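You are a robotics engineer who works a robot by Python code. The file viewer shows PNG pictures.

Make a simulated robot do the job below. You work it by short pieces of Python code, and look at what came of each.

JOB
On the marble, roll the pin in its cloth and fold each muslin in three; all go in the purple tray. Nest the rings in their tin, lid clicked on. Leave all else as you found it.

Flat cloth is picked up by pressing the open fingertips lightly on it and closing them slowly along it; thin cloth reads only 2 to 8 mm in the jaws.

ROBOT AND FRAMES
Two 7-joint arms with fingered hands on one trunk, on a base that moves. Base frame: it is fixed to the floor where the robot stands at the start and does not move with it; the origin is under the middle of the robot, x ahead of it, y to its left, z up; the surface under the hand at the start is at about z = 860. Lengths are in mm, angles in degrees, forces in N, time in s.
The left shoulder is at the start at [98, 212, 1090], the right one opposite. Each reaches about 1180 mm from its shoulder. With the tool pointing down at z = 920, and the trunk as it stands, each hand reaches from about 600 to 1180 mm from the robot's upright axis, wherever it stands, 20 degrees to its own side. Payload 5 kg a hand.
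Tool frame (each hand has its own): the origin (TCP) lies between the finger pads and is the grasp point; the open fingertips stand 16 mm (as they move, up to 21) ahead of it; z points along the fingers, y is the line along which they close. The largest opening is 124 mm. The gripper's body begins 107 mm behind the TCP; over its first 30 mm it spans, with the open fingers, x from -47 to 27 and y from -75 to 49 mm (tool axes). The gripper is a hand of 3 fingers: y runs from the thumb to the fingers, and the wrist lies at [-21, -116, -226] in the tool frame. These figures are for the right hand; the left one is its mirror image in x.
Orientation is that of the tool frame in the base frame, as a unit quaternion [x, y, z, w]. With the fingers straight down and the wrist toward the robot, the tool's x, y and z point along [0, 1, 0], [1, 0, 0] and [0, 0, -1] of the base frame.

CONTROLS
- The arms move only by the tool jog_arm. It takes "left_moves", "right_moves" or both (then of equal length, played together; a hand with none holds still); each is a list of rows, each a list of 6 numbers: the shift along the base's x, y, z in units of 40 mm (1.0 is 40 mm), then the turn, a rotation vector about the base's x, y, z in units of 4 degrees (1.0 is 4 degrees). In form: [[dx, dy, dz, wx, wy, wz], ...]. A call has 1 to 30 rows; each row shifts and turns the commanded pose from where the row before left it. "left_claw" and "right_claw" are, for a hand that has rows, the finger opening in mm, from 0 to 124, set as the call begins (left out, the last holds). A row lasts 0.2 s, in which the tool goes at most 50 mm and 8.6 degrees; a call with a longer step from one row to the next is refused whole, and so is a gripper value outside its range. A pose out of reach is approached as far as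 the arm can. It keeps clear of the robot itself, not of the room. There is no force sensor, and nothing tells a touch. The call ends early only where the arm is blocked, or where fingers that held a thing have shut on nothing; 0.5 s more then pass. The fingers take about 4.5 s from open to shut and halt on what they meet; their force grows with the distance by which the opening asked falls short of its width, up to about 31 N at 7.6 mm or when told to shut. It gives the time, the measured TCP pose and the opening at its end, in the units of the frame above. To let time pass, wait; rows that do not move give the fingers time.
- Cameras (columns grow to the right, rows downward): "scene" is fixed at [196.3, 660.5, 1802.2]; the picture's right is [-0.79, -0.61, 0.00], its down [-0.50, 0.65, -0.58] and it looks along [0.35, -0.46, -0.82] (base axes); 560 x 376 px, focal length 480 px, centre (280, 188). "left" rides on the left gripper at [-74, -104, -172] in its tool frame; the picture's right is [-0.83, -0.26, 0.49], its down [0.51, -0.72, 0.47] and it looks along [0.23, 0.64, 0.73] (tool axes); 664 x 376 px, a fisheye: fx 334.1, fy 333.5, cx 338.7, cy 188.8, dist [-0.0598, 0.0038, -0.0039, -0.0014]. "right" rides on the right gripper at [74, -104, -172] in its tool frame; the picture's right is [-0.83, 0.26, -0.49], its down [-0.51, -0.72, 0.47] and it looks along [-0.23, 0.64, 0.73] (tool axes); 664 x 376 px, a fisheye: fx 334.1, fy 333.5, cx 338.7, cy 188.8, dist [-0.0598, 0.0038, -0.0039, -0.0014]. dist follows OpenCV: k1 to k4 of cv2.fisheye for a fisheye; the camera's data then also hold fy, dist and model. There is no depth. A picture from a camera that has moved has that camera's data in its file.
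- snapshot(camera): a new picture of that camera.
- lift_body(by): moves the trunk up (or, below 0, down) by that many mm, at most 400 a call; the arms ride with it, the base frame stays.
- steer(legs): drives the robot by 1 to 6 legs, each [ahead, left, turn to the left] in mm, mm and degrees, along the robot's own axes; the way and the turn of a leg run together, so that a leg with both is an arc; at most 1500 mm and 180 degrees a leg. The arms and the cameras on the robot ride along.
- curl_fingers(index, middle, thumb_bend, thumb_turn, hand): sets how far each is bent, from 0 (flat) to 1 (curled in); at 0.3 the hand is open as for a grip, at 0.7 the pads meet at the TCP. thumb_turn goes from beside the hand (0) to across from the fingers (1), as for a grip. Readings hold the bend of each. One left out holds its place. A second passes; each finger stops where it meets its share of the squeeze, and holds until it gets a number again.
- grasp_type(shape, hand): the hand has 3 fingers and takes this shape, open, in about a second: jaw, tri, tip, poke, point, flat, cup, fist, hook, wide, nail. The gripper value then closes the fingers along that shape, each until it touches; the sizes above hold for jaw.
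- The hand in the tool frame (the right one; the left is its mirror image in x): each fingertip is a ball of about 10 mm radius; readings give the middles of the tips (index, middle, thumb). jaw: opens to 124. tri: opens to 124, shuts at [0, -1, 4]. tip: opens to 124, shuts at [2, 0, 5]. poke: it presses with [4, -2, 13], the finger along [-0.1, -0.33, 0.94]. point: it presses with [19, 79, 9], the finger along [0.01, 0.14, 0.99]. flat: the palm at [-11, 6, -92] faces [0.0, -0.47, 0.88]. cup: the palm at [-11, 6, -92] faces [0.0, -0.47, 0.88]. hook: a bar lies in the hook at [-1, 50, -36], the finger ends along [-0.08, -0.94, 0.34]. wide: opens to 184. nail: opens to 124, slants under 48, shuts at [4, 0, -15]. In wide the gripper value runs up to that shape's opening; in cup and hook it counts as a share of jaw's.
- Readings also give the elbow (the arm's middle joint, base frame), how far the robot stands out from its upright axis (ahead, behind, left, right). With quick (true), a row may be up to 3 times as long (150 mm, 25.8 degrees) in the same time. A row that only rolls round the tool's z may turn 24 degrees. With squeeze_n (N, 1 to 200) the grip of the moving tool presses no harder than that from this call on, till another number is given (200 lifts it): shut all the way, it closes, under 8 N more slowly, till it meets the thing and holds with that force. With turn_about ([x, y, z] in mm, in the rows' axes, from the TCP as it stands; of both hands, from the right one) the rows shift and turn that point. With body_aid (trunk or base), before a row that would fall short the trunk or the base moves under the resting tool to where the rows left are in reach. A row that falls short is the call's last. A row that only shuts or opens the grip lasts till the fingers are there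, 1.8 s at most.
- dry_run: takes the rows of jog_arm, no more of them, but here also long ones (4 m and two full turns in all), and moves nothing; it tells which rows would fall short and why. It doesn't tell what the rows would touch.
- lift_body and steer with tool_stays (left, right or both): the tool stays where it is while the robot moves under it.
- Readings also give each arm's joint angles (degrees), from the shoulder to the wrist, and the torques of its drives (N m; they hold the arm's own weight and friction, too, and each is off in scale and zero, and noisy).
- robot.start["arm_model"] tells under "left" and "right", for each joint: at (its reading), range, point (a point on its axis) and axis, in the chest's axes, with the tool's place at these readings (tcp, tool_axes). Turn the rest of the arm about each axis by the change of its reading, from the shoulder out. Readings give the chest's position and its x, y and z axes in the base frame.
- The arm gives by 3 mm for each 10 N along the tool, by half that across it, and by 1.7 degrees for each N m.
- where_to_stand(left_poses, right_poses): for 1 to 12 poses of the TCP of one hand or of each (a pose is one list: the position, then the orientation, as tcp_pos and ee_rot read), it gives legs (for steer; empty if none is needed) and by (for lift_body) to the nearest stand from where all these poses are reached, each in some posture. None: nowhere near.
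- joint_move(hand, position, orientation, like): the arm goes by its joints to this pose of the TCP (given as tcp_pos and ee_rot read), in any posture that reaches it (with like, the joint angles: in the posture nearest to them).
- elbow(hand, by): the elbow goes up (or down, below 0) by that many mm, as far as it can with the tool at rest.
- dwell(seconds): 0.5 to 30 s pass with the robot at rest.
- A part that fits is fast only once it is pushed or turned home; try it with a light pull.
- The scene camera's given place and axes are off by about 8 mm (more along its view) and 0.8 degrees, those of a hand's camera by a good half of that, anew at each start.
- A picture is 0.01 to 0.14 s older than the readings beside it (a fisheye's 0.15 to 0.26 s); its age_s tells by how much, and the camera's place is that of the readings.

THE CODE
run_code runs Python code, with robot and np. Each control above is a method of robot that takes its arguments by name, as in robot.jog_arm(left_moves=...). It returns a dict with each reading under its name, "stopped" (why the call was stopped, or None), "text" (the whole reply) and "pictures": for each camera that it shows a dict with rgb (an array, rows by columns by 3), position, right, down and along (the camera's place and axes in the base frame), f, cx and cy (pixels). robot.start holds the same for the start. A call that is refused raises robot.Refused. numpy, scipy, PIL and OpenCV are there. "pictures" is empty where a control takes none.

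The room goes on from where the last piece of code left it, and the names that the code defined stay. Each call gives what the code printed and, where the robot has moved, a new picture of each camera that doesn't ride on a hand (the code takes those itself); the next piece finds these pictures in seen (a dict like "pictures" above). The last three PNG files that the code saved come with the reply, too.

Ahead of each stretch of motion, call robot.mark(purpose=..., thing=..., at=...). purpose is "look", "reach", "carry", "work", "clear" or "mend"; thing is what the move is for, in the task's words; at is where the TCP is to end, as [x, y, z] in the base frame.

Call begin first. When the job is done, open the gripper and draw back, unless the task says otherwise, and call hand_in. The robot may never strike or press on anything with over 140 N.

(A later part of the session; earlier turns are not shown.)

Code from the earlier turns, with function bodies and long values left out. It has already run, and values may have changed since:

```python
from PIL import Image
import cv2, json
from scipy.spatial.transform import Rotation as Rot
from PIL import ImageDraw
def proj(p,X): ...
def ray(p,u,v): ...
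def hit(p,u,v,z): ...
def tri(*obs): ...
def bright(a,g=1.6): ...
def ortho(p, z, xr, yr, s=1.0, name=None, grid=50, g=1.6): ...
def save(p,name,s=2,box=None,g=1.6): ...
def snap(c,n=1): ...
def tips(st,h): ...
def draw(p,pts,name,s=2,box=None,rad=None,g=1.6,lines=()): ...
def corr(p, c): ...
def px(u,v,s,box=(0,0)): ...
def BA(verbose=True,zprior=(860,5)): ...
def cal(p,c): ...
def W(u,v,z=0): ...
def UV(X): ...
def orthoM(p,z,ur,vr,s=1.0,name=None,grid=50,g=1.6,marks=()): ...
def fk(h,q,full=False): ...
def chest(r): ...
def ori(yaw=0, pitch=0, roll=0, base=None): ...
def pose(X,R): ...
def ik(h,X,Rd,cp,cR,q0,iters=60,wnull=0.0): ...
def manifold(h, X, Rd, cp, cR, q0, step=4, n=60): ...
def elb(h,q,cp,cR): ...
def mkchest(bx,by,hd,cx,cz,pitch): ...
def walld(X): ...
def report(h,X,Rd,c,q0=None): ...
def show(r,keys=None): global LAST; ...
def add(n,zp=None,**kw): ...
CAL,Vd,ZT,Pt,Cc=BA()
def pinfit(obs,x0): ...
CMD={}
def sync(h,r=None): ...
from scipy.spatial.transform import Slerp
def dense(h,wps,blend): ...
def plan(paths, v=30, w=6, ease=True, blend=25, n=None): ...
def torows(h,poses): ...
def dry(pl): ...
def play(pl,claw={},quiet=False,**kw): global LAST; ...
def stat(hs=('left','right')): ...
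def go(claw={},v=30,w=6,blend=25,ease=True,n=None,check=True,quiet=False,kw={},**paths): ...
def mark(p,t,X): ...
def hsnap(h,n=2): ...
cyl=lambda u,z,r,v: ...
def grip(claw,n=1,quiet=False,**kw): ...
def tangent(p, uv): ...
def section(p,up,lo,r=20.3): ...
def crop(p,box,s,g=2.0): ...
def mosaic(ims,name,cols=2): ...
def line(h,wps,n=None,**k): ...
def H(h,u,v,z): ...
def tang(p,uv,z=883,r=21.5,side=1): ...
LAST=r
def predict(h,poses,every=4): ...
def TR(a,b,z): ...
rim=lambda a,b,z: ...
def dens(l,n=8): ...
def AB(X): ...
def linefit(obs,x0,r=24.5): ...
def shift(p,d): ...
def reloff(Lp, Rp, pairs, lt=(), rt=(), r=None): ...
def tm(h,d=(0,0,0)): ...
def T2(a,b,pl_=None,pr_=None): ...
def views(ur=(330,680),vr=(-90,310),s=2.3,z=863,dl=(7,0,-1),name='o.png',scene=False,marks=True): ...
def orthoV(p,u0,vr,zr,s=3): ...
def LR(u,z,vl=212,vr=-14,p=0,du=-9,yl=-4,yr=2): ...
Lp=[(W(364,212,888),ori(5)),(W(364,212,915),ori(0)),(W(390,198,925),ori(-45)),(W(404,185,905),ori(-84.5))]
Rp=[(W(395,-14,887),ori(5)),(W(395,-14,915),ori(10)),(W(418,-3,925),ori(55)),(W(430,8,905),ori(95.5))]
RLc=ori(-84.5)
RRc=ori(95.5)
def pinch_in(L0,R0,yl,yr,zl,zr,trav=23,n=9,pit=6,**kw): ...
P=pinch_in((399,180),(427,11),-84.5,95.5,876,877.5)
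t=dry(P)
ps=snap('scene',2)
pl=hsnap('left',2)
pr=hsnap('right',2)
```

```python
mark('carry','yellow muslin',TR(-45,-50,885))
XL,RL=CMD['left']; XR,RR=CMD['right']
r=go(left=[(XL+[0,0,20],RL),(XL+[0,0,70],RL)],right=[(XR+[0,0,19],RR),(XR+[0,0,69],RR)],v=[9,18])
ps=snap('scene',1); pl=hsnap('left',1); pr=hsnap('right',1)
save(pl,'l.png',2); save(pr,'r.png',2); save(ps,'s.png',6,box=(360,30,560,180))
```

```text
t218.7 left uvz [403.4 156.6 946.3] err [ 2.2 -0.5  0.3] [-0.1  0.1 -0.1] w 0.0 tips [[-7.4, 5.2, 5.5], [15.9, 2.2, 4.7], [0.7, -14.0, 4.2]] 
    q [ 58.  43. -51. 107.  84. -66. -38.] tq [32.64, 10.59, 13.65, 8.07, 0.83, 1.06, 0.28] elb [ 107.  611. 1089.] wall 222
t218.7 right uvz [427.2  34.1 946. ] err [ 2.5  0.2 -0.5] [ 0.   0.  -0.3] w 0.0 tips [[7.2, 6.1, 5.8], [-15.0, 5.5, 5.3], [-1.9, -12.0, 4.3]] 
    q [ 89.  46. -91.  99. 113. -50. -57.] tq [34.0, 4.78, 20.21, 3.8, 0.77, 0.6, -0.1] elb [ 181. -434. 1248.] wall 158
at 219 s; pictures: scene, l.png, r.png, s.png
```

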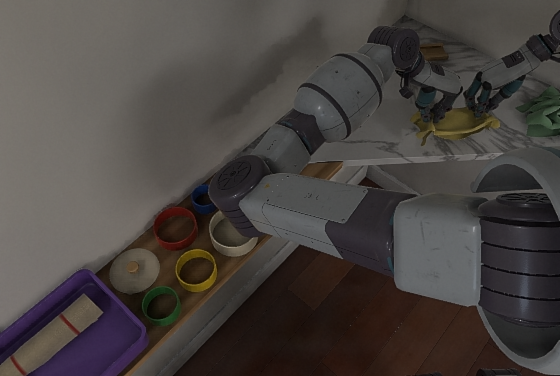

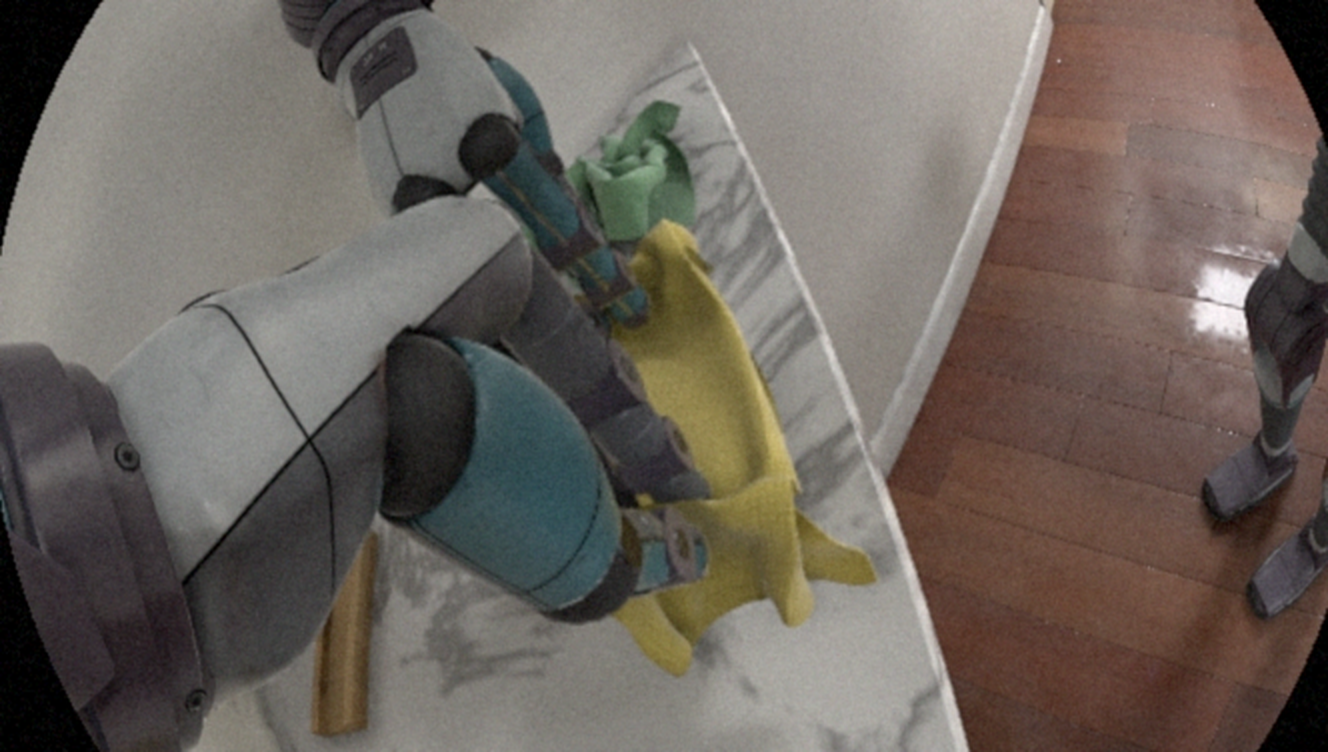

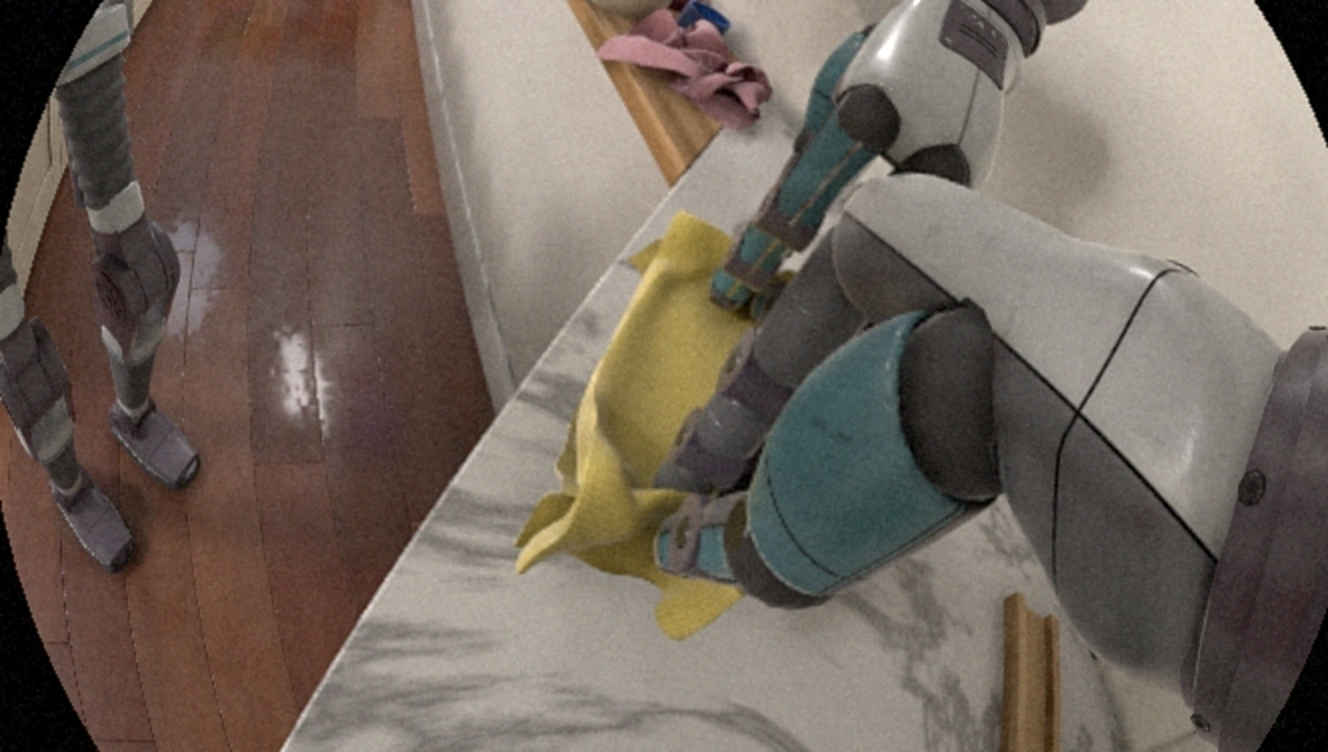

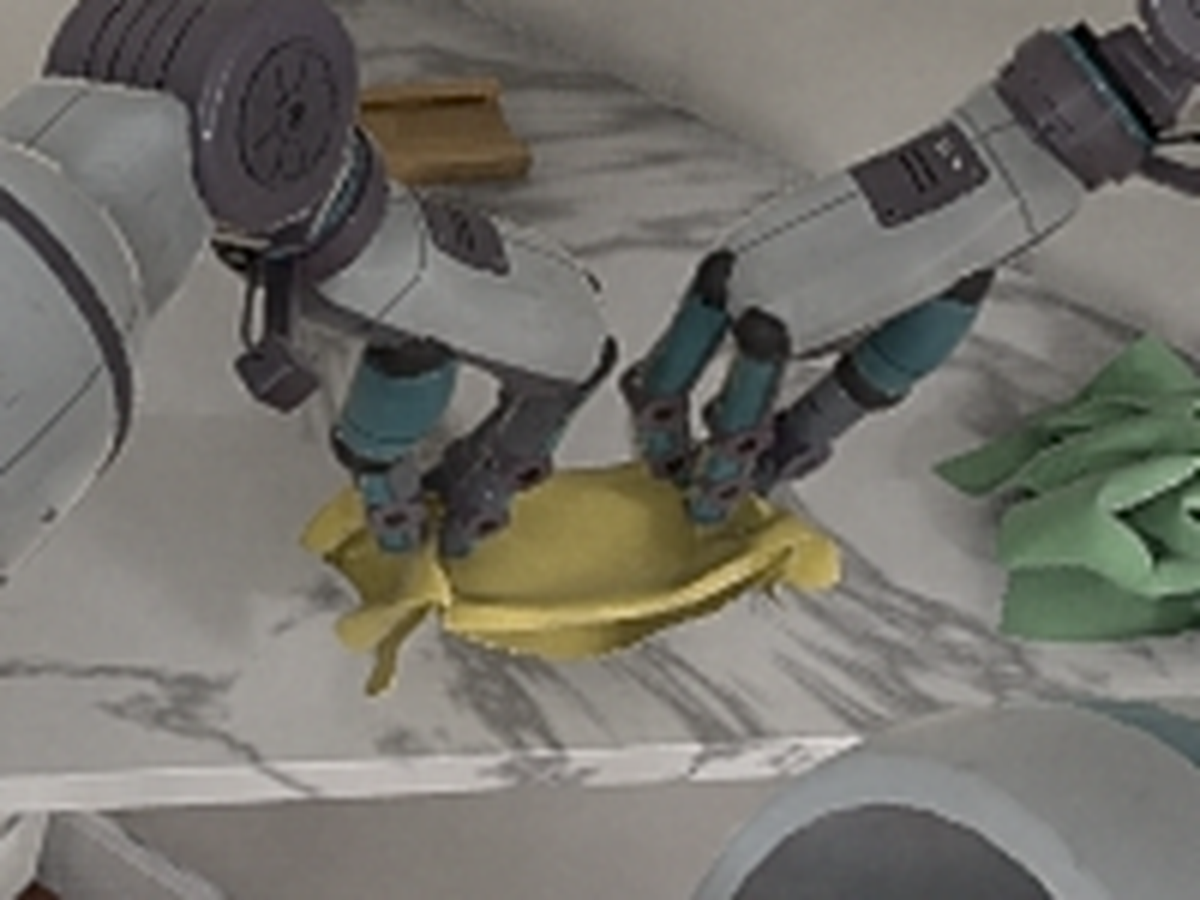

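```python
print({k:v for k,v in LAST.items() if 'base' in k or 'chest' in k or 'stand' in k})
print(chest(LAST))
def hyp(b0,b1):
    c,Ax=chest(LAST); Rz=Rot.from_euler('z',b1[2]-b0[2],degrees=True).as_matrix()
    f=lambda X:Rz@(np.array(X)-[b0[0],b0[1],0])+[b1[0],b1[1],0]
    return f,Rz,(f(c),Rz@Ax)
b0=(-57.9,210.1,-48.6)
tgt={'left':(TR(-45,72,885),ori(-45,6)),'right':(TR(-45,-52,885),ori(135,6))}
print(robot.start['arm_model']['right']['range'])
for b1 in [(-57.9,210.1,0),(-57.9,210.1,10),(-20,400,0),(-20,500,-3),(-10,650,-3)]:
    f,Rz,c=hyp(b0,b1); print(b1)
    for h in ('left','right'):
        X0=f(CMD[h][0]+[0,0,50]); R0=Rz@CMD[h][1]; q=np.array(LAST[h+'_joint angles'],float)
        sl=Slerp([0,1],Rot.from_matrix([R0,tgt[h][1]]))
        for t in np.linspace(0,1,21):
            q,e=ik(h,X0+(tgt[h][0]-X0)*t,sl(t).as_matrix(),*c,q,20)
        E=elb(h,q,*c); print('  ',h,'start',X0.round(),'e %.1f'%e,q.round(),E.round(),'wall %.0f'%walld(E))
```

```text
{'stands out': [720.0, 260.0, 610.0, 610.0], 'chest position': [-49.2, 201.5, 1350.6], 'chest axes': [[0.6407, -0.7253, -0.2519], [0.7495, 0.662, 0.0], [0.1668, -0.1888, 0.9678]]}
(array([ -49.2,  201.5, 1350.6]), array([[ 0.6407,  0.7495,  0.1668],
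       [-0.7253,  0.662 , -0.1888],
       [-0.2519,  0.    ,  0.9678]]))
[[-66.0, 170.0], [-23.0, 147.0], [-147.0, 147.0], [2.0, 144.0], [-164.0, 164.0], [-115.0, 115.0], [-172.0, 172.0]]
(-57.9, 210.1, 0)
   left start [539. 273. 996.] e 3.1 [  82.   40.  -48.    7.   95. -104. -129.] [ 336.  711. 1219.] wall 437
   right start [563. 150. 996.] e 40.0 [ 85. -23. -91.  31. 101. -41. -42.] [ 375.  220. 1200.] wall 369
(-57.9, 210.1, 10)
   left start [518. 376. 996.] e 38.0 [  88.   27.  -51.    2.   90. -105. -130.] [ 321.  692. 1241.] wall 450
   right start [564. 259. 996.] e 0.0 [ 87. -12. -94.  40. 104. -39. -37.] [ 418.  216. 1204.] wall 325
(-20, 400, 0)
   left start [576. 463. 996.] e 0.0 [ 56.  55. -42.  71. 108. -86. -91.] [ 224.  992. 1143.] wall 565
   right start [601. 340. 996.] e 0.0 [ 89.   4. -99.  73.  96. -35. -26.] [ 472.  191. 1211.] wall 270
(-20, 500, -3)
   left start [579. 532. 996.] e 0.0 [ 52.  57. -42.  82. 107. -78. -82.] [ 235. 1086. 1136.] wall 559
   right start [597. 408. 996.] e 0.0 [ 89.  12. -99.  81.  97. -36. -31.] [ 453.  200. 1211.] wall 290
(-10, 650, -3)
   left start [589. 682. 996.] e 0.0 [ 54.  50. -46.  92.  99. -71. -67.] [ 276. 1197. 1106.] wall 525
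   right start [607. 558. 996.] e 0.0 [ 88.  28. -97.  92. 101. -38. -39.] [ 418.  220. 1216.] wall 326
at 219 s; pictures: none, as the robot has not moved
```

```python
ortho(pr,0,(-1500,900),(-600,1800),0.45,'o1.png')
def leg(b0,b1):
    th=np.radians(b1[2]-b0[2]); h=np.radians(b0[2]); d=np.array([b1[0]-b0[0],b1[1]-b0[1]])
    d=np.array([[np.cos(h),np.sin(h)],[-np.sin(h),np.cos(h)]])@d
    M=np.eye(2) if abs(th)<1e-6 else np.array([[np.sin(th),-(1-np.cos(th))],[1-np.cos(th),np.sin(th)]])/th
    a=np.linalg.solve(M,d); return [float(a[0]),float(a[1]),float(np.degrees(th))]
def along(b0,l,t):
    th=np.radians(l[2])*t; h=np.radians(b0[2])
    M=np.eye(2) if abs(th)<1e-6 else np.array([[np.sin(th),-(1-np.cos(th))],[1-np.cos(th),np.sin(th)]])/th
    d=np.array([[np.cos(h),-np.sin(h)],[np.sin(h),np.cos(h)]])@(M@(np.array(l[:2])*t))
    return (b0[0]+d[0],b0[1]+d[1],b0[2]+l[2]*t)
def wrist(h,X,R): return X+R@np.array([-21 if h=='right' else 21,-116,-226.])
def simleg(b0,b1):
    l=leg(b0,b1); print('leg',np.round(l,1))
    for t in np.linspace(0,1,7):
        b=along(b0,l,t); f,Rz,c=hyp(b0,b)
        print(np.round(b),*['%s tcp %s wr %.0f el %.0f |'%(h,f(CMD[h][0]).round(),walld(f(wrist(h,*CMD[h]))),walld(f(LAST[h+'_elbow']))) for h in ('left','right')])
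simleg(b0,(-15,560,-6))
print(robot.start.keys())
print(robot.start['text'][:1500])
```

```text
leg [-125.2  338.3   42.6]
[-58. 210. -49.] left tcp [ 384. -195.  946.] wr 231 el 222 | right tcp [ 308. -295.  946.] wr 195 el 158 |
[-33. 265. -42.] left tcp [456. -83. 946.] wr 178 el 223 | right tcp [ 392. -191.  946.] wr 295 el 205 |
[-15. 322. -34.] left tcp [513.  37. 946.] wr 142 el 240 | right tcp [464. -78. 946.] wr 303 el 265 |
[ -4. 381. -27.] left tcp [555. 164. 946.] wr 122 el 272 | right tcp [520.  43. 946.] wr 237 el 336 |
[  0. 441. -20.] left tcp [582. 295. 946.] wr 120 el 319 | right tcp [562. 171. 946.] wr 186 el 417 |
[ -4. 501. -13.] left tcp [591. 427. 946.] wr 134 el 380 | right tcp [587. 302. 946.] wr 151 el 480 |
[-15. 560.  -6.] left tcp [585. 561. 946.] wr 166 el 454 | right tcp [596. 436. 946.] wr 133 el 425 |
dict_keys(['stopped', 'text', 'clock', 'left_tcp_pos', 'left_ee_rot', 'left_grip_width', 'left_shape', 'left_bend', 'left_fingertips', 'left_joint angles', 'left_joint torques', 'left_elbow', 'right_tcp_pos', 'right_ee_rot', 'right_grip_width', 'right_shape', 'right_bend', 'right_fingertips', 'right_joint angles', 'right_joint torques', 'right_elbow', 'trunk travel left (down, up)', 'robot x, y, heading', 'stands out', 'chest position', 'chest axes', 'pictures', 'arm_model'])
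clock: 0.0
left_tcp_pos: [492.8, 476.2, 1016.8]
left_ee_rot: [0.708, 0.706, 0.001, -0.003]
left_grip_width: 123.5
left_shape: jaw
left_bend: [0.3, 0.3, 0.3, 0.97]
left_fingertips: [[-9.3, 70.7, 4.8], [15.6, 70.9, 4.3], [-1.0, -72.8, 2.0]]
left_joint angles: [27.8, 69.0, 47.7, 134.0, 79.6, -100.6, 27.3]
left_joint torques: [9.49, 35.28, 9.71, -1.9, -0.51, 1.41, 0.19]
left_elbow: [101.0, 667.9, 941.2]
right_tcp_pos: [593.5, -108.3, 1045.1]
right_ee_rot: [0.709, 0.705, 0.002, 0.001]
right_grip_width: 123.8
right_shape: jaw
right_bend: [0.3, 0.3, 0.3, 0.97]
right_fingertips: [[8.3, 71.2, 3.7], [-16.2, 71.9, 5.3], [0.7, -72.6, 2.3]]
right_joint angles: [115.6, 42.0, -49.7, 134.0, 67.0, -115.2, 74.7]
right_joint torques: [28.3, 2.93, 15.12, -2.34, -1.35, 0.57, -0.05]
right_elbow: [470.0, -511.0, 1046.1]
trunk travel left (down, up): [-279.0, 284.0]
robot x, y, heading: [-1.4, 0.1, 0.2]
stands out: [690.0, 300.0, 760.0, 600.0]
chest position: [82.0, 0.2, 1102.0]
chest axes: [[0.8094, 0.0, -0.5872], [0.0, 1.0, 0.0], [0.5872, 0.0, 0.8094]]
at 219 s; pictures: o1.png
```

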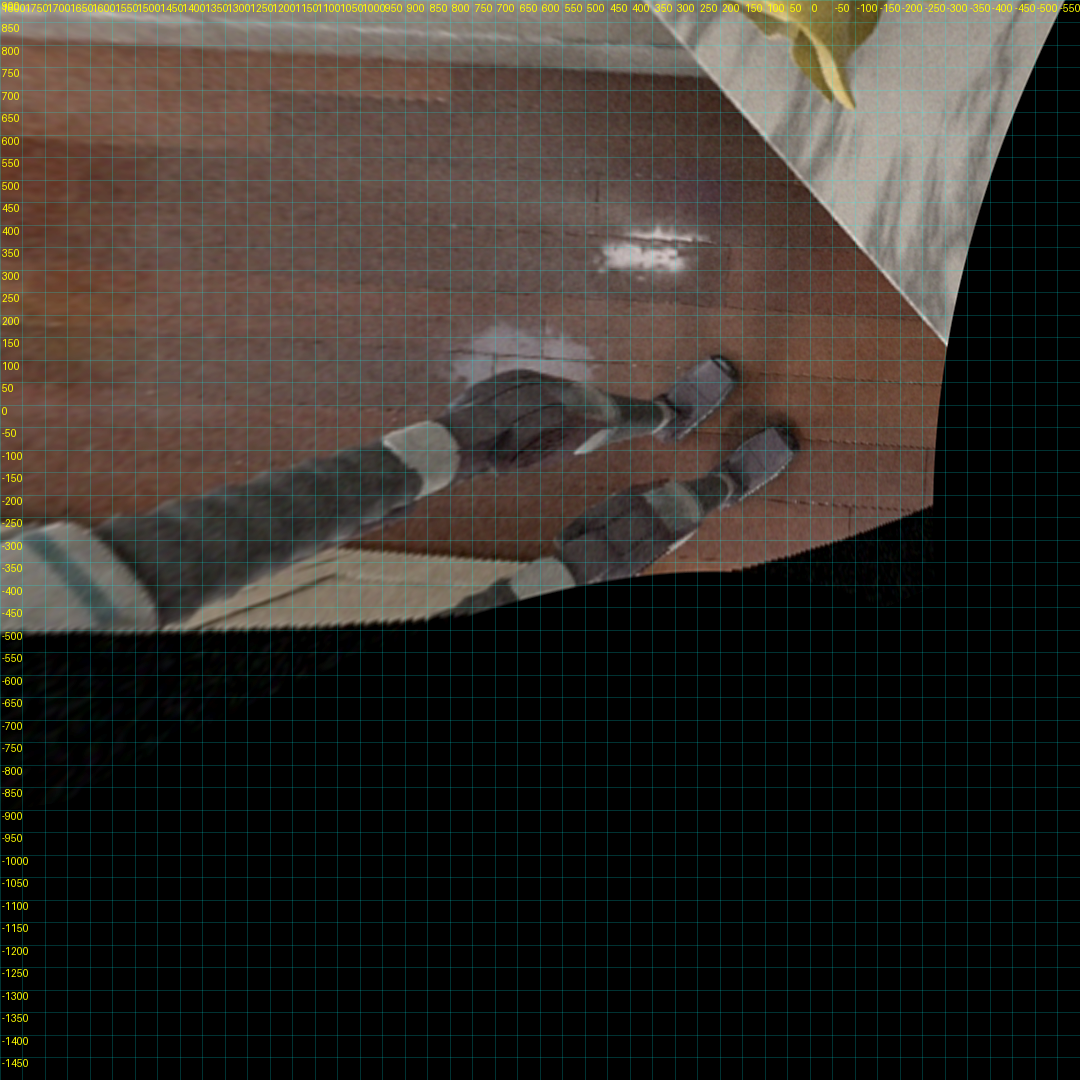

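```python
pr=hsnap('right',4)
save(pr,'r.png',6,box=(0,0,130,230),g=2.0)
ps=snap('scene',2); save(ps,'s.png',2.5,g=2.2)
for (a,b) in [(6,165),(20,135),(30,75),(40,40)]:
    print((a,b),np.round(ray(pr,a,b),3) if not isinstance(ray(pr,a,b),tuple) else ray(pr,a,b), [hit(pr,a,b,z).round() for z in (0,100,400,800)])
print(pr['position'])
```

```text
(6, 165) [-0.357  0.581 -0.732] [array([-364.,  541.,    0.]), array([-316.,  462.,  100.]), array([-169.,  223.,  400.]), array([ 26., -94., 800.])]
(20, 135) [-0.305  0.649 -0.697] [array([-309.,  694.,    0.]), array([-265.,  600.,  100.]), array([-134.,  321.,  400.]), array([ 41., -52., 800.])]
(30, 75) [-0.281  0.763 -0.583] [array([-358., 1110.,    0.]), array([-309.,  979.,  100.]), array([-165.,  587.,  400.]), array([ 28.,  63., 800.])]
(40, 40) [-0.261  0.821 -0.507] [array([-394., 1453.,    0.]), array([-342., 1291.,  100.]), array([-188.,  805.,  400.]), array([ 18., 157., 800.])]
[ 174.7099805  -336.3171025  1104.81976418]
at 219 s; pictures: r.png, s.png
```

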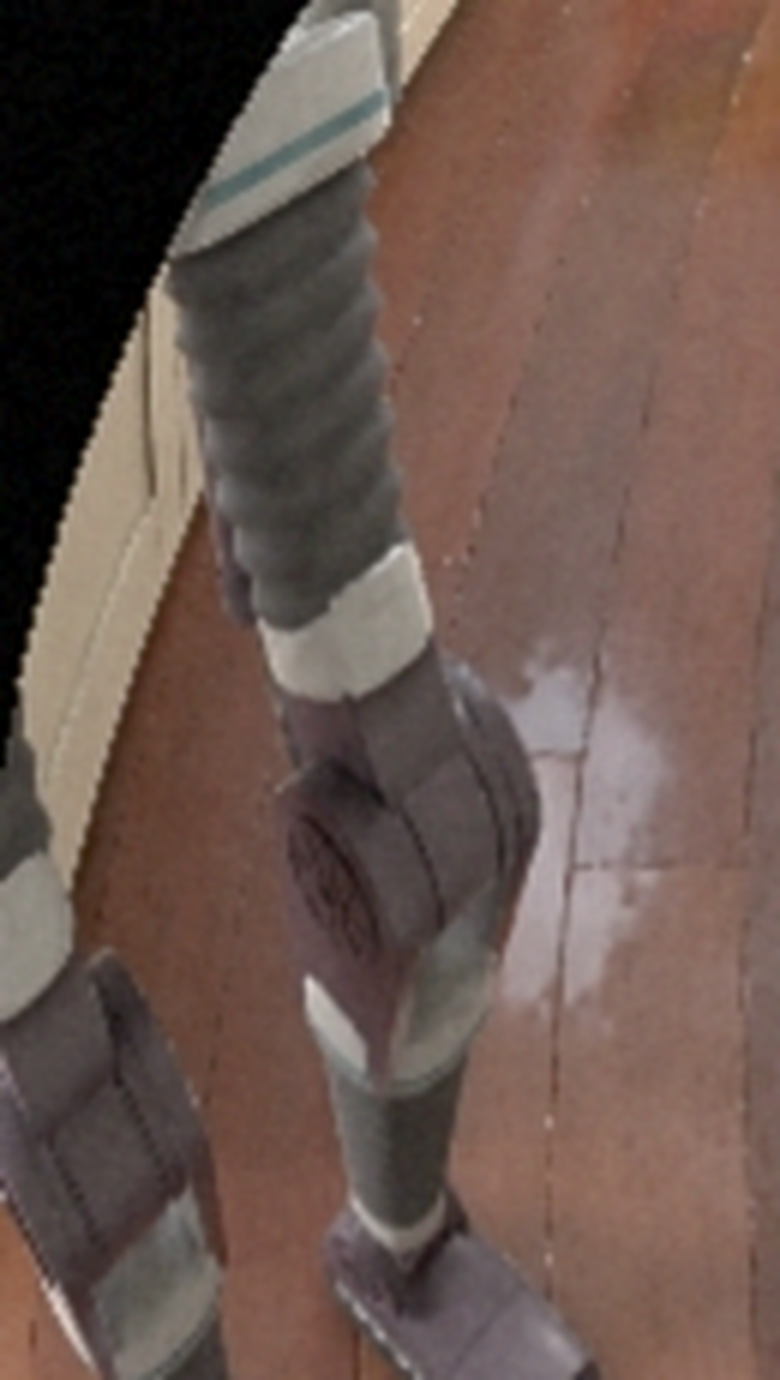

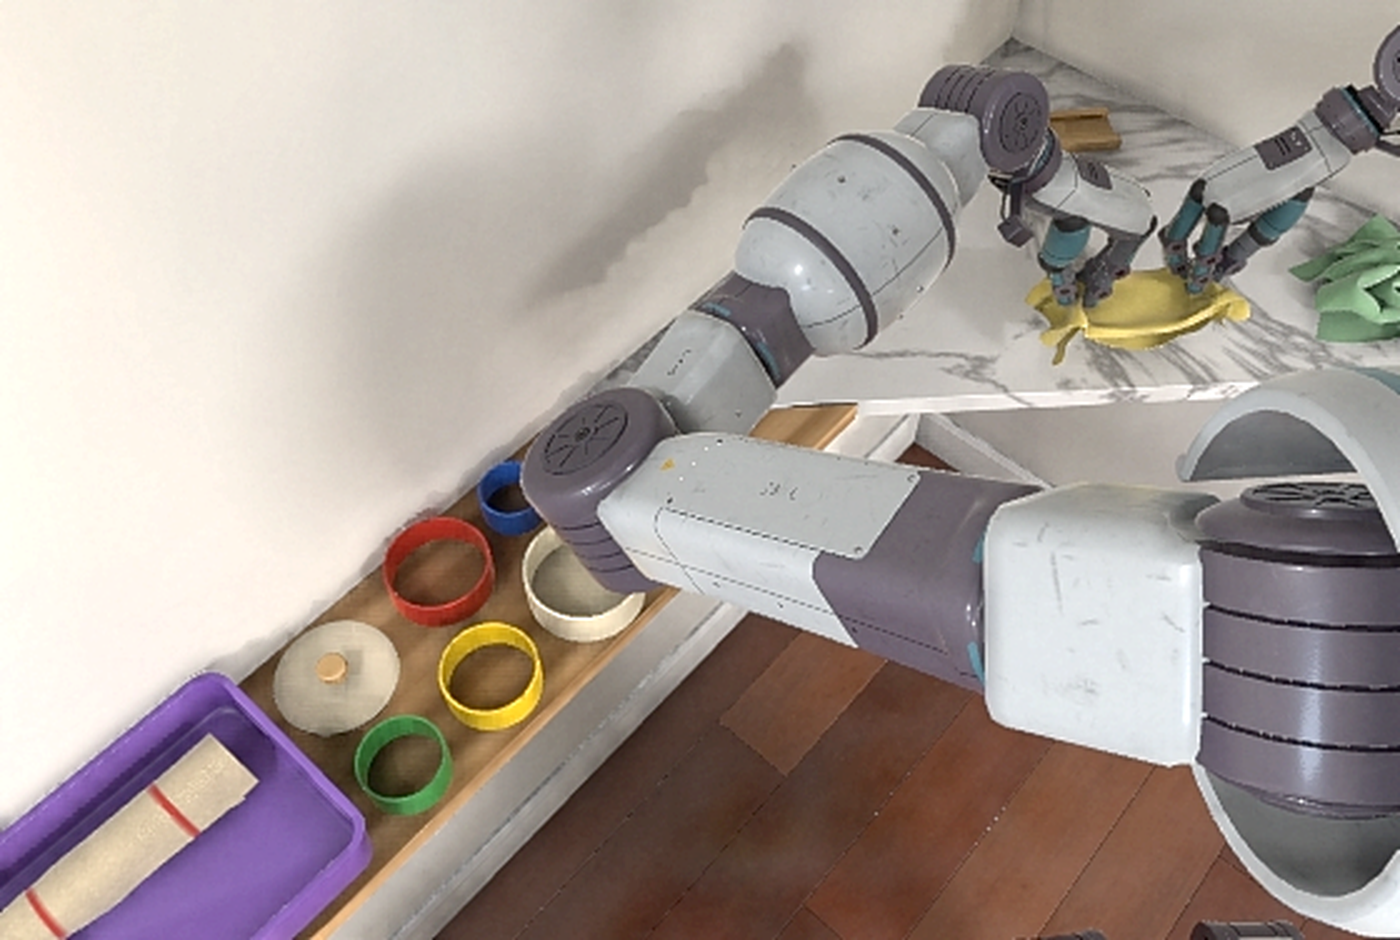

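```python
RLc=ori(-90,6); RRc=ori(90,6)
Lc=W(318,158,995); Rc=W(330,33,995)
P=plan(dict(left=[(Lc,RLc)],right=[(Rc,RRc)]),v=25)
print(dry(P)[:60]); predict('left',P['left'],20); predict('right',P['right'],20)
sav=dict(CMD); CMD['left']=(Lc,RLc); CMD['right']=(Rc,RRc)
b1=(55,590,-3.35)
simleg(b0,b1)
f,Rz,c=hyp(b0,b1)
for h in ('left','right'):
    X0=f(CMD[h][0]); R0=Rz@CMD[h][1]; q=np.array(LAST[h+'_joint angles'],float)
    sl=Slerp([0,1],Rot.from_matrix([R0,tgt[h][1]]))
    for t in np.linspace(0,1,21):
        q,e=ik(h,X0+(tgt[h][0]-X0)*t,sl(t).as_matrix(),*c,q,20)
    E=elb(h,q,*c); print('  ',h,'start',X0.round(),'e %.1f'%e,q.round(),E.round(),'wall %.0f'%walld(E))
CMD.update(sav)
```

```text
every row is in reach
left fingertips at the last pose, as n
0 tcp [ 379. -189.  951.] e 0.0 q [ 57.  43. -51. 109.  84. -66. -37.] elb [ 529.  332. 1091.] wall 222
5 tcp [ 329. -133.  995.] e 0.0 q [ 57.  48. -50. 120.  87. -68. -33.] elb [ 537.  366. 1108.] wall 215
0 tcp [ 301. -288.  951.] e 0.0 q [ 89.  47. -92. 101. 112. -49. -55.] elb [-212. -423. 1252.] wall 157
5 tcp [ 244. -225.  995.] e 0.0 q [ 93.  55. -95. 118. 102. -44. -37.] elb [-273. -422. 1283.] wall 154
leg [-66.6 401.3  45.2]
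[-58. 210. -49.] left tcp [ 329. -133.  995.] wr 281 el 222 | right tcp [ 244. -225.  995.] wr 269 el 158 |
[-19. 265. -41.] left tcp [410. -24. 995.] wr 218 el 211 | right tcp [ 338. -126.  995.] wr 363 el 206 |
[ 13. 325. -34.] left tcp [476.  95. 995.] wr 173 el 217 | right tcp [418. -16. 995.] wr 364 el 271 |
[ 37. 389. -26.] left tcp [526. 221. 995.] wr 146 el 241 | right tcp [482. 104. 995.] wr 288 el 349 |
[ 52. 455. -18.] left tcp [559. 353. 995.] wr 138 el 281 | right tcp [531. 231. 995.] wr 229 el 441 |
[ 58. 522. -11.] left tcp [574. 488. 995.] wr 148 el 338 | right tcp [562. 363. 995.] wr 187 el 398 |
[ 55. 590.  -3.] left tcp [571. 624. 995.] wr 176 el 410 | right tcp [576. 498. 995.] wr 163 el 332 |
   left start [571. 624. 995.] e 0.0 [ 46.  61. -44. 100. 104. -68. -70.] [ 277. 1195. 1140.] wall 524
   right start [576. 498. 995.] e 0.0 [  88.   25. -100.   99.   87.  -35.  -21.] [ 492.  183. 1213.] wall 250
at 219 s; pictures: scene
```

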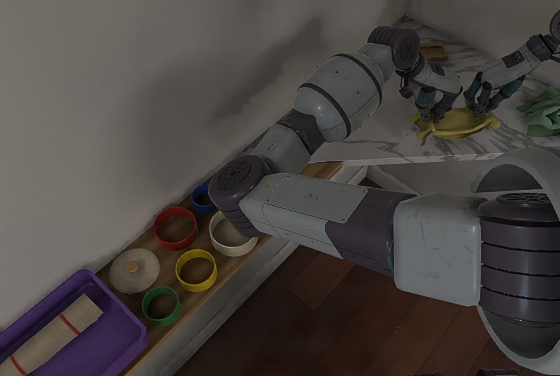

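```python
r=go(left=[(Lc,RLc)],right=[(Rc,RRc)],v=25,quiet=True)
b0=tuple(LAST['robot x, y, heading']); print(b0)
rel={h:(CMD[h][0].copy(),CMD[h][1].copy(),np.array(LAST[h+'_tcp_pos']),Rot.from_quat(LAST[h+'_ee_rot']).as_matrix()) for h in ('left','right')}
r=robot.steer(legs=[leg(b0,b1)]); LAST=r
print(r['stopped'],r['clock'],r['robot x, y, heading'],r['stands out'])
sync('left'); sync('right'); stat()
print([AB(CMD[h][0]) for h in ('left','right')])
ps=snap('scene',1); pl=hsnap('left',1); pr=hsnap('right',1)
save(pl,'l.png',2); save(pr,'r.png',2)
```

```text
(-57.9, 210.2, -48.6)
None 225.0 [48.4, 593.4, -2.1] [620.0, 260.0, 640.0, 660.0]
t225.0 left uvz [-98.7 849.4 994.9] err [0. 0. 0.] [0. 0. 0.] w 0.0 tips [[-7.4, 5.2, 5.5], [15.9, 2.2, 4.7], [1.4, -13.7, 4.1]] 
    q [ 57.  48. -50. 120.  87. -68. -34.] tq [29.31, 12.28, 11.78, 6.41, 0.61, 0.97, 0.36] elb [-613. 1014. 1107.] wall 447
t225.0 right uvz [3.000e-01 7.722e+02 9.939e+02] err [0. 0. 0.] [-0. -0.  0.] w 0.0 tips [[7.2, 6.1, 5.8], [-15.0, 5.5, 5.3], [-1.9, -12.0, 4.3]] 
    q [ 93.  54. -95. 118. 103. -44. -38.] tq [27.61, 4.61, 19.2, 4.17, 0.52, 1.1, -0.08] elb [ 238.  274. 1283.] wall 368
[array([ -98.8, -140.8,  994.9]), array([ -83.4, -265.3,  993.9])]
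at 225 s; pictures: scene, l.png, r.png
```

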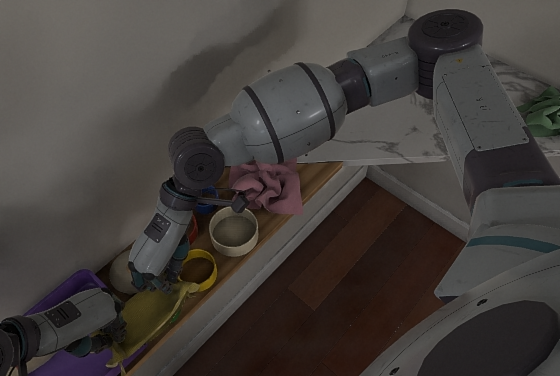

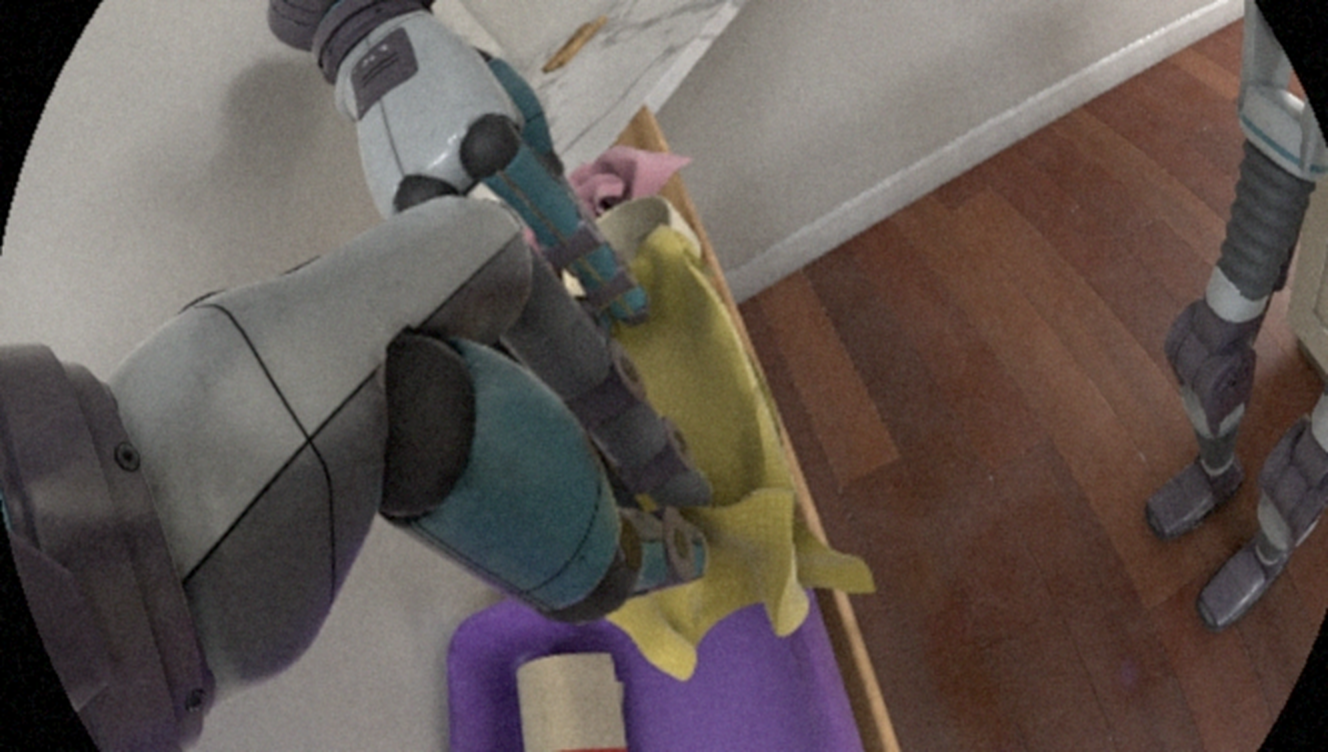

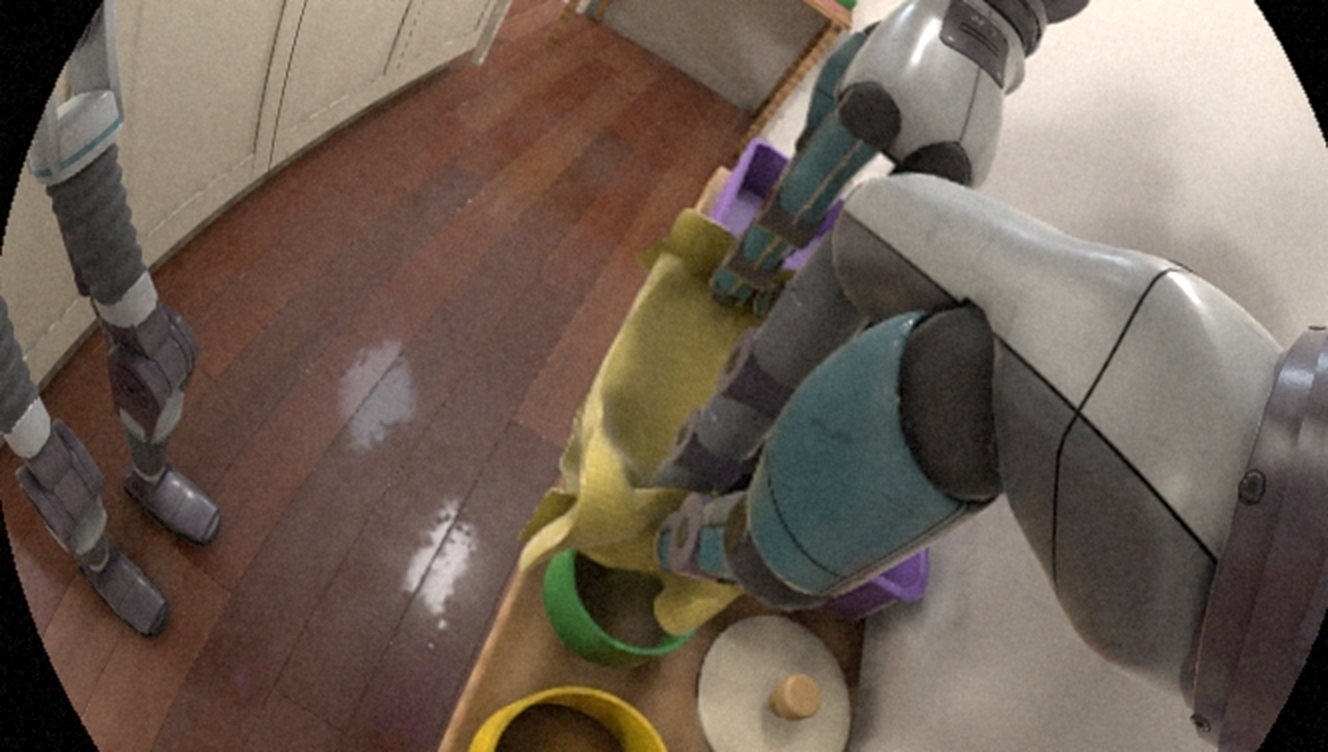

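```python
RINGS={'blue':(705.1,288.8,30.7,31),'red':(704.7,386.9,46.5,30),'yellow':(596.8,433.1,41.2,33),'green':(599.1,532.9,35.7,31.5),'tin':(595.0,313.7,52.9,40.2),'lid':(707,511.1,52.7,4)}
def overlay(p,name,s=2,box=None,g=1.6,extra=()):
    im=Image.fromarray(bright(p['rgb'],g)); 
    if box: im=im.crop(box)
    im=im.resize((int(im.width*s),int(im.height*s)),Image.LANCZOS); d=ImageDraw.Draw(im)
    o=np.array(box[:2]) if box else np.zeros(2)
    pts=[]
    for k,(x,y,R,h) in RINGS.items():
        for a in np.radians(np.arange(0,360,10)): pts.append([x+R*np.cos(a),y+R*np.sin(a),ZT+h])
    for a in np.linspace(-102,102,15): pts+= [TR(a,-193,914),TR(a,216,914)]
    for b in np.linspace(-193,216,30): pts+= [TR(-102,b,914),TR(102,b,914)]
    pts+=list(extra)
    for X in pts:
        if np.dot(np.array(X)-p['position'],p['along'])<=0: continue
        u=(proj(p,np.array(X,float))+0.5-o)*s; d.ellipse([u[0]-1.5,u[1]-1.5,u[0]+1.5,u[1]+1.5],fill=(0,255,255))
    if name: im.save(name)
    return im
overlay(pl,'l.png'); overlay(pr,'r.png'); overlay(cal(ps,'scene'),'s.png',4,(0,130,330,376),extra=list(tips(LAST,'left'))+list(tips(LAST,'right')))
```

```text
at 225 s; pictures: l.png, r.png, s.png
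```

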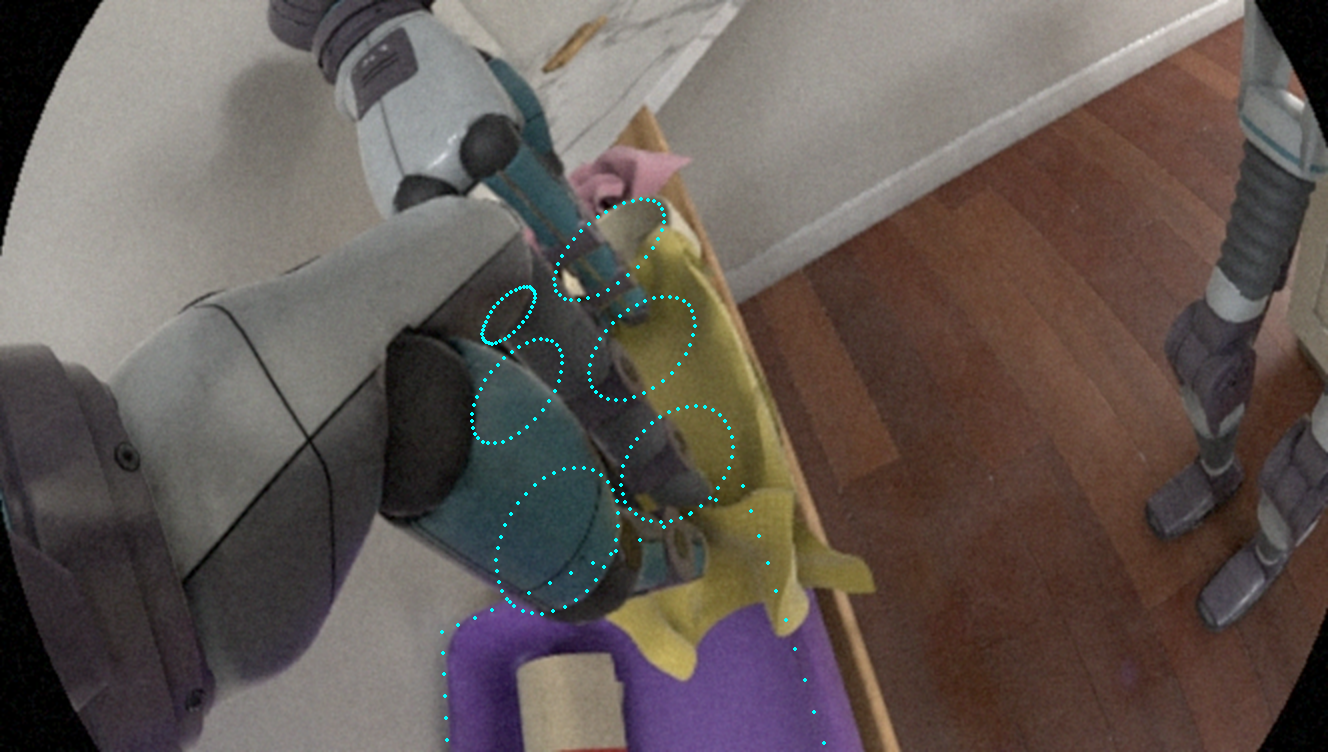

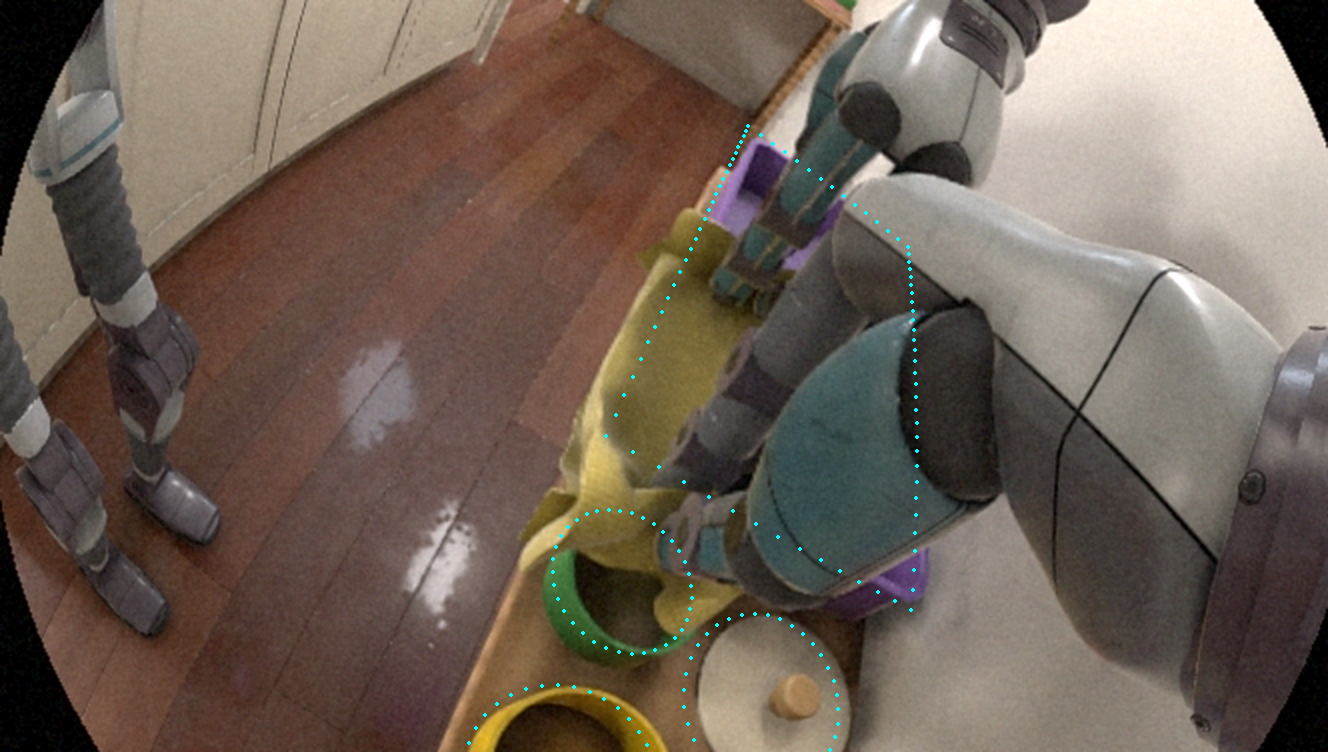

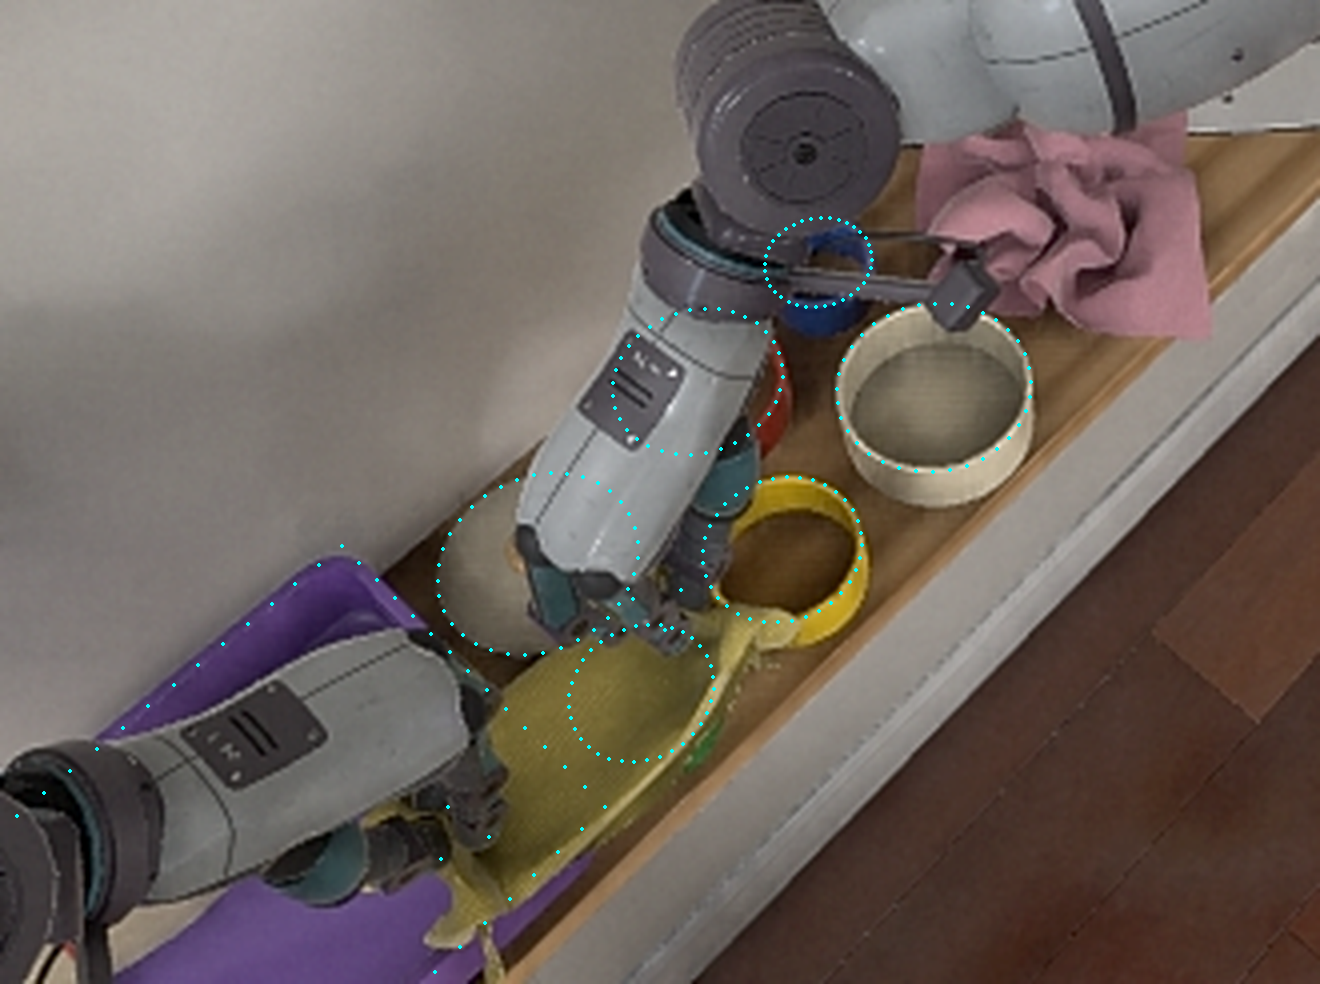

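```python
RLt=ori(-45,6); RRt=ori(135,6)
mark('carry','yellow muslin',TR(-36,-52,886))
r=go(left=[(TR(-55,55,990),RLt),(TR(-48,72,950),RLt),(TR(-48,72,903),RLt)],right=[(TR(-43,-69,989),RRt),(TR(-36,-52,950),RRt),(TR(-36,-52,903),RRt)],v=[30,22,16],blend=20)
ps=snap('scene',1); pl=hsnap('left',1); pr=hsnap('right',1)
save(pl,'l.png',2,g=2); save(pr,'r.png',2,g=2)
def orthoT(p,z,ar=(-130,130),br=(-230,250),s=2.0,g=2.0,marks=()):
    as_=np.arange(ar[1],ar[0],-1/s); bs=np.arange(br[1],br[0],-1/s)
    AA,BB=np.meshgrid(as_,bs,indexing='ij')
    X=TR(0,0,z)+AA[...,None]*(TR(1,0,0)-TR(0,0,0))+BB[...,None]*(TR(0,1,0)-TR(0,0,0))
    uv=proj(p,X).astype(np.float32)
    im=Image.fromarray(bright(cv2.remap(p['rgb'],uv[...,0],uv[...,1],cv2.INTER_CUBIC),g)); d=ImageDraw.Draw(im,'RGBA')
    for x in range(int(np.ceil(ar[0]/50))*50,int(ar[1])+1,50):
        r_=(ar[1]-x)*s; d.line([(0,r_),(im.width,r_)],fill=(0,255,255,50)); d.text((2,r_),str(x),fill=(255,255,0,255))
    for y in range(int(np.ceil(br[0]/50))*50,int(br[1])+1,50):
        c=(br[1]-y)*s; d.line([(c,0),(c,im.height)],fill=(0,255,255,50)); d.text((c+2,2),str(y),fill=(255,255,0,255))
    for m in marks:
        c=(br[1]-m[1])*s; r_=(ar[1]-m[0])*s; d.ellipse([c-4,r_-4,c+4,r_+4],outline=(0,255,0,255))
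    return im
def tviews(z=872):
    mosaic([orthoT(pl,z,marks=[AB(t) for t in tips(LAST,'left')]),orthoT(pr,z,marks=[AB(t) for t in tips(LAST,'right')]),orthoT(cal(ps,'scene'),z)],'o.png',2)
tviews()
```

```text
t229.0 left uvz [-213.4 1036.7  902.7] err [-0.2  0.9 -0.3] [0.1 0.1 0.4] w 0.0 tips [[-7.4, 5.2, 5.5], [15.9, 2.2, 4.7], [1.4, -13.7, 4.1]] 
    q [ 48.  59. -43. 101. 103. -70. -68.] tq [25.97, 24.77, 14.25, 5.7, 0.88, 0.37, 0.28] elb [-713. 1000. 1137.] wall 528
t229.0 right uvz [-116.3  957.5  903.9] err [0.8 0.9 0.9] [0.1 0.2 0. ] w 0.0 tips [[7.2, 6.1, 5.8], [-15.0, 5.5, 5.3], [-1.9, -12.0, 4.3]] 
    q [ 89.  27. -99.  99.  90. -36. -23.] tq [34.9, 1.08, 20.13, 4.58, 0.29, 1.05, -0.04] elb [ 191.  491. 1225.] wall 248
at 229 s; pictures: scene, l.png, r.png, o.png
```

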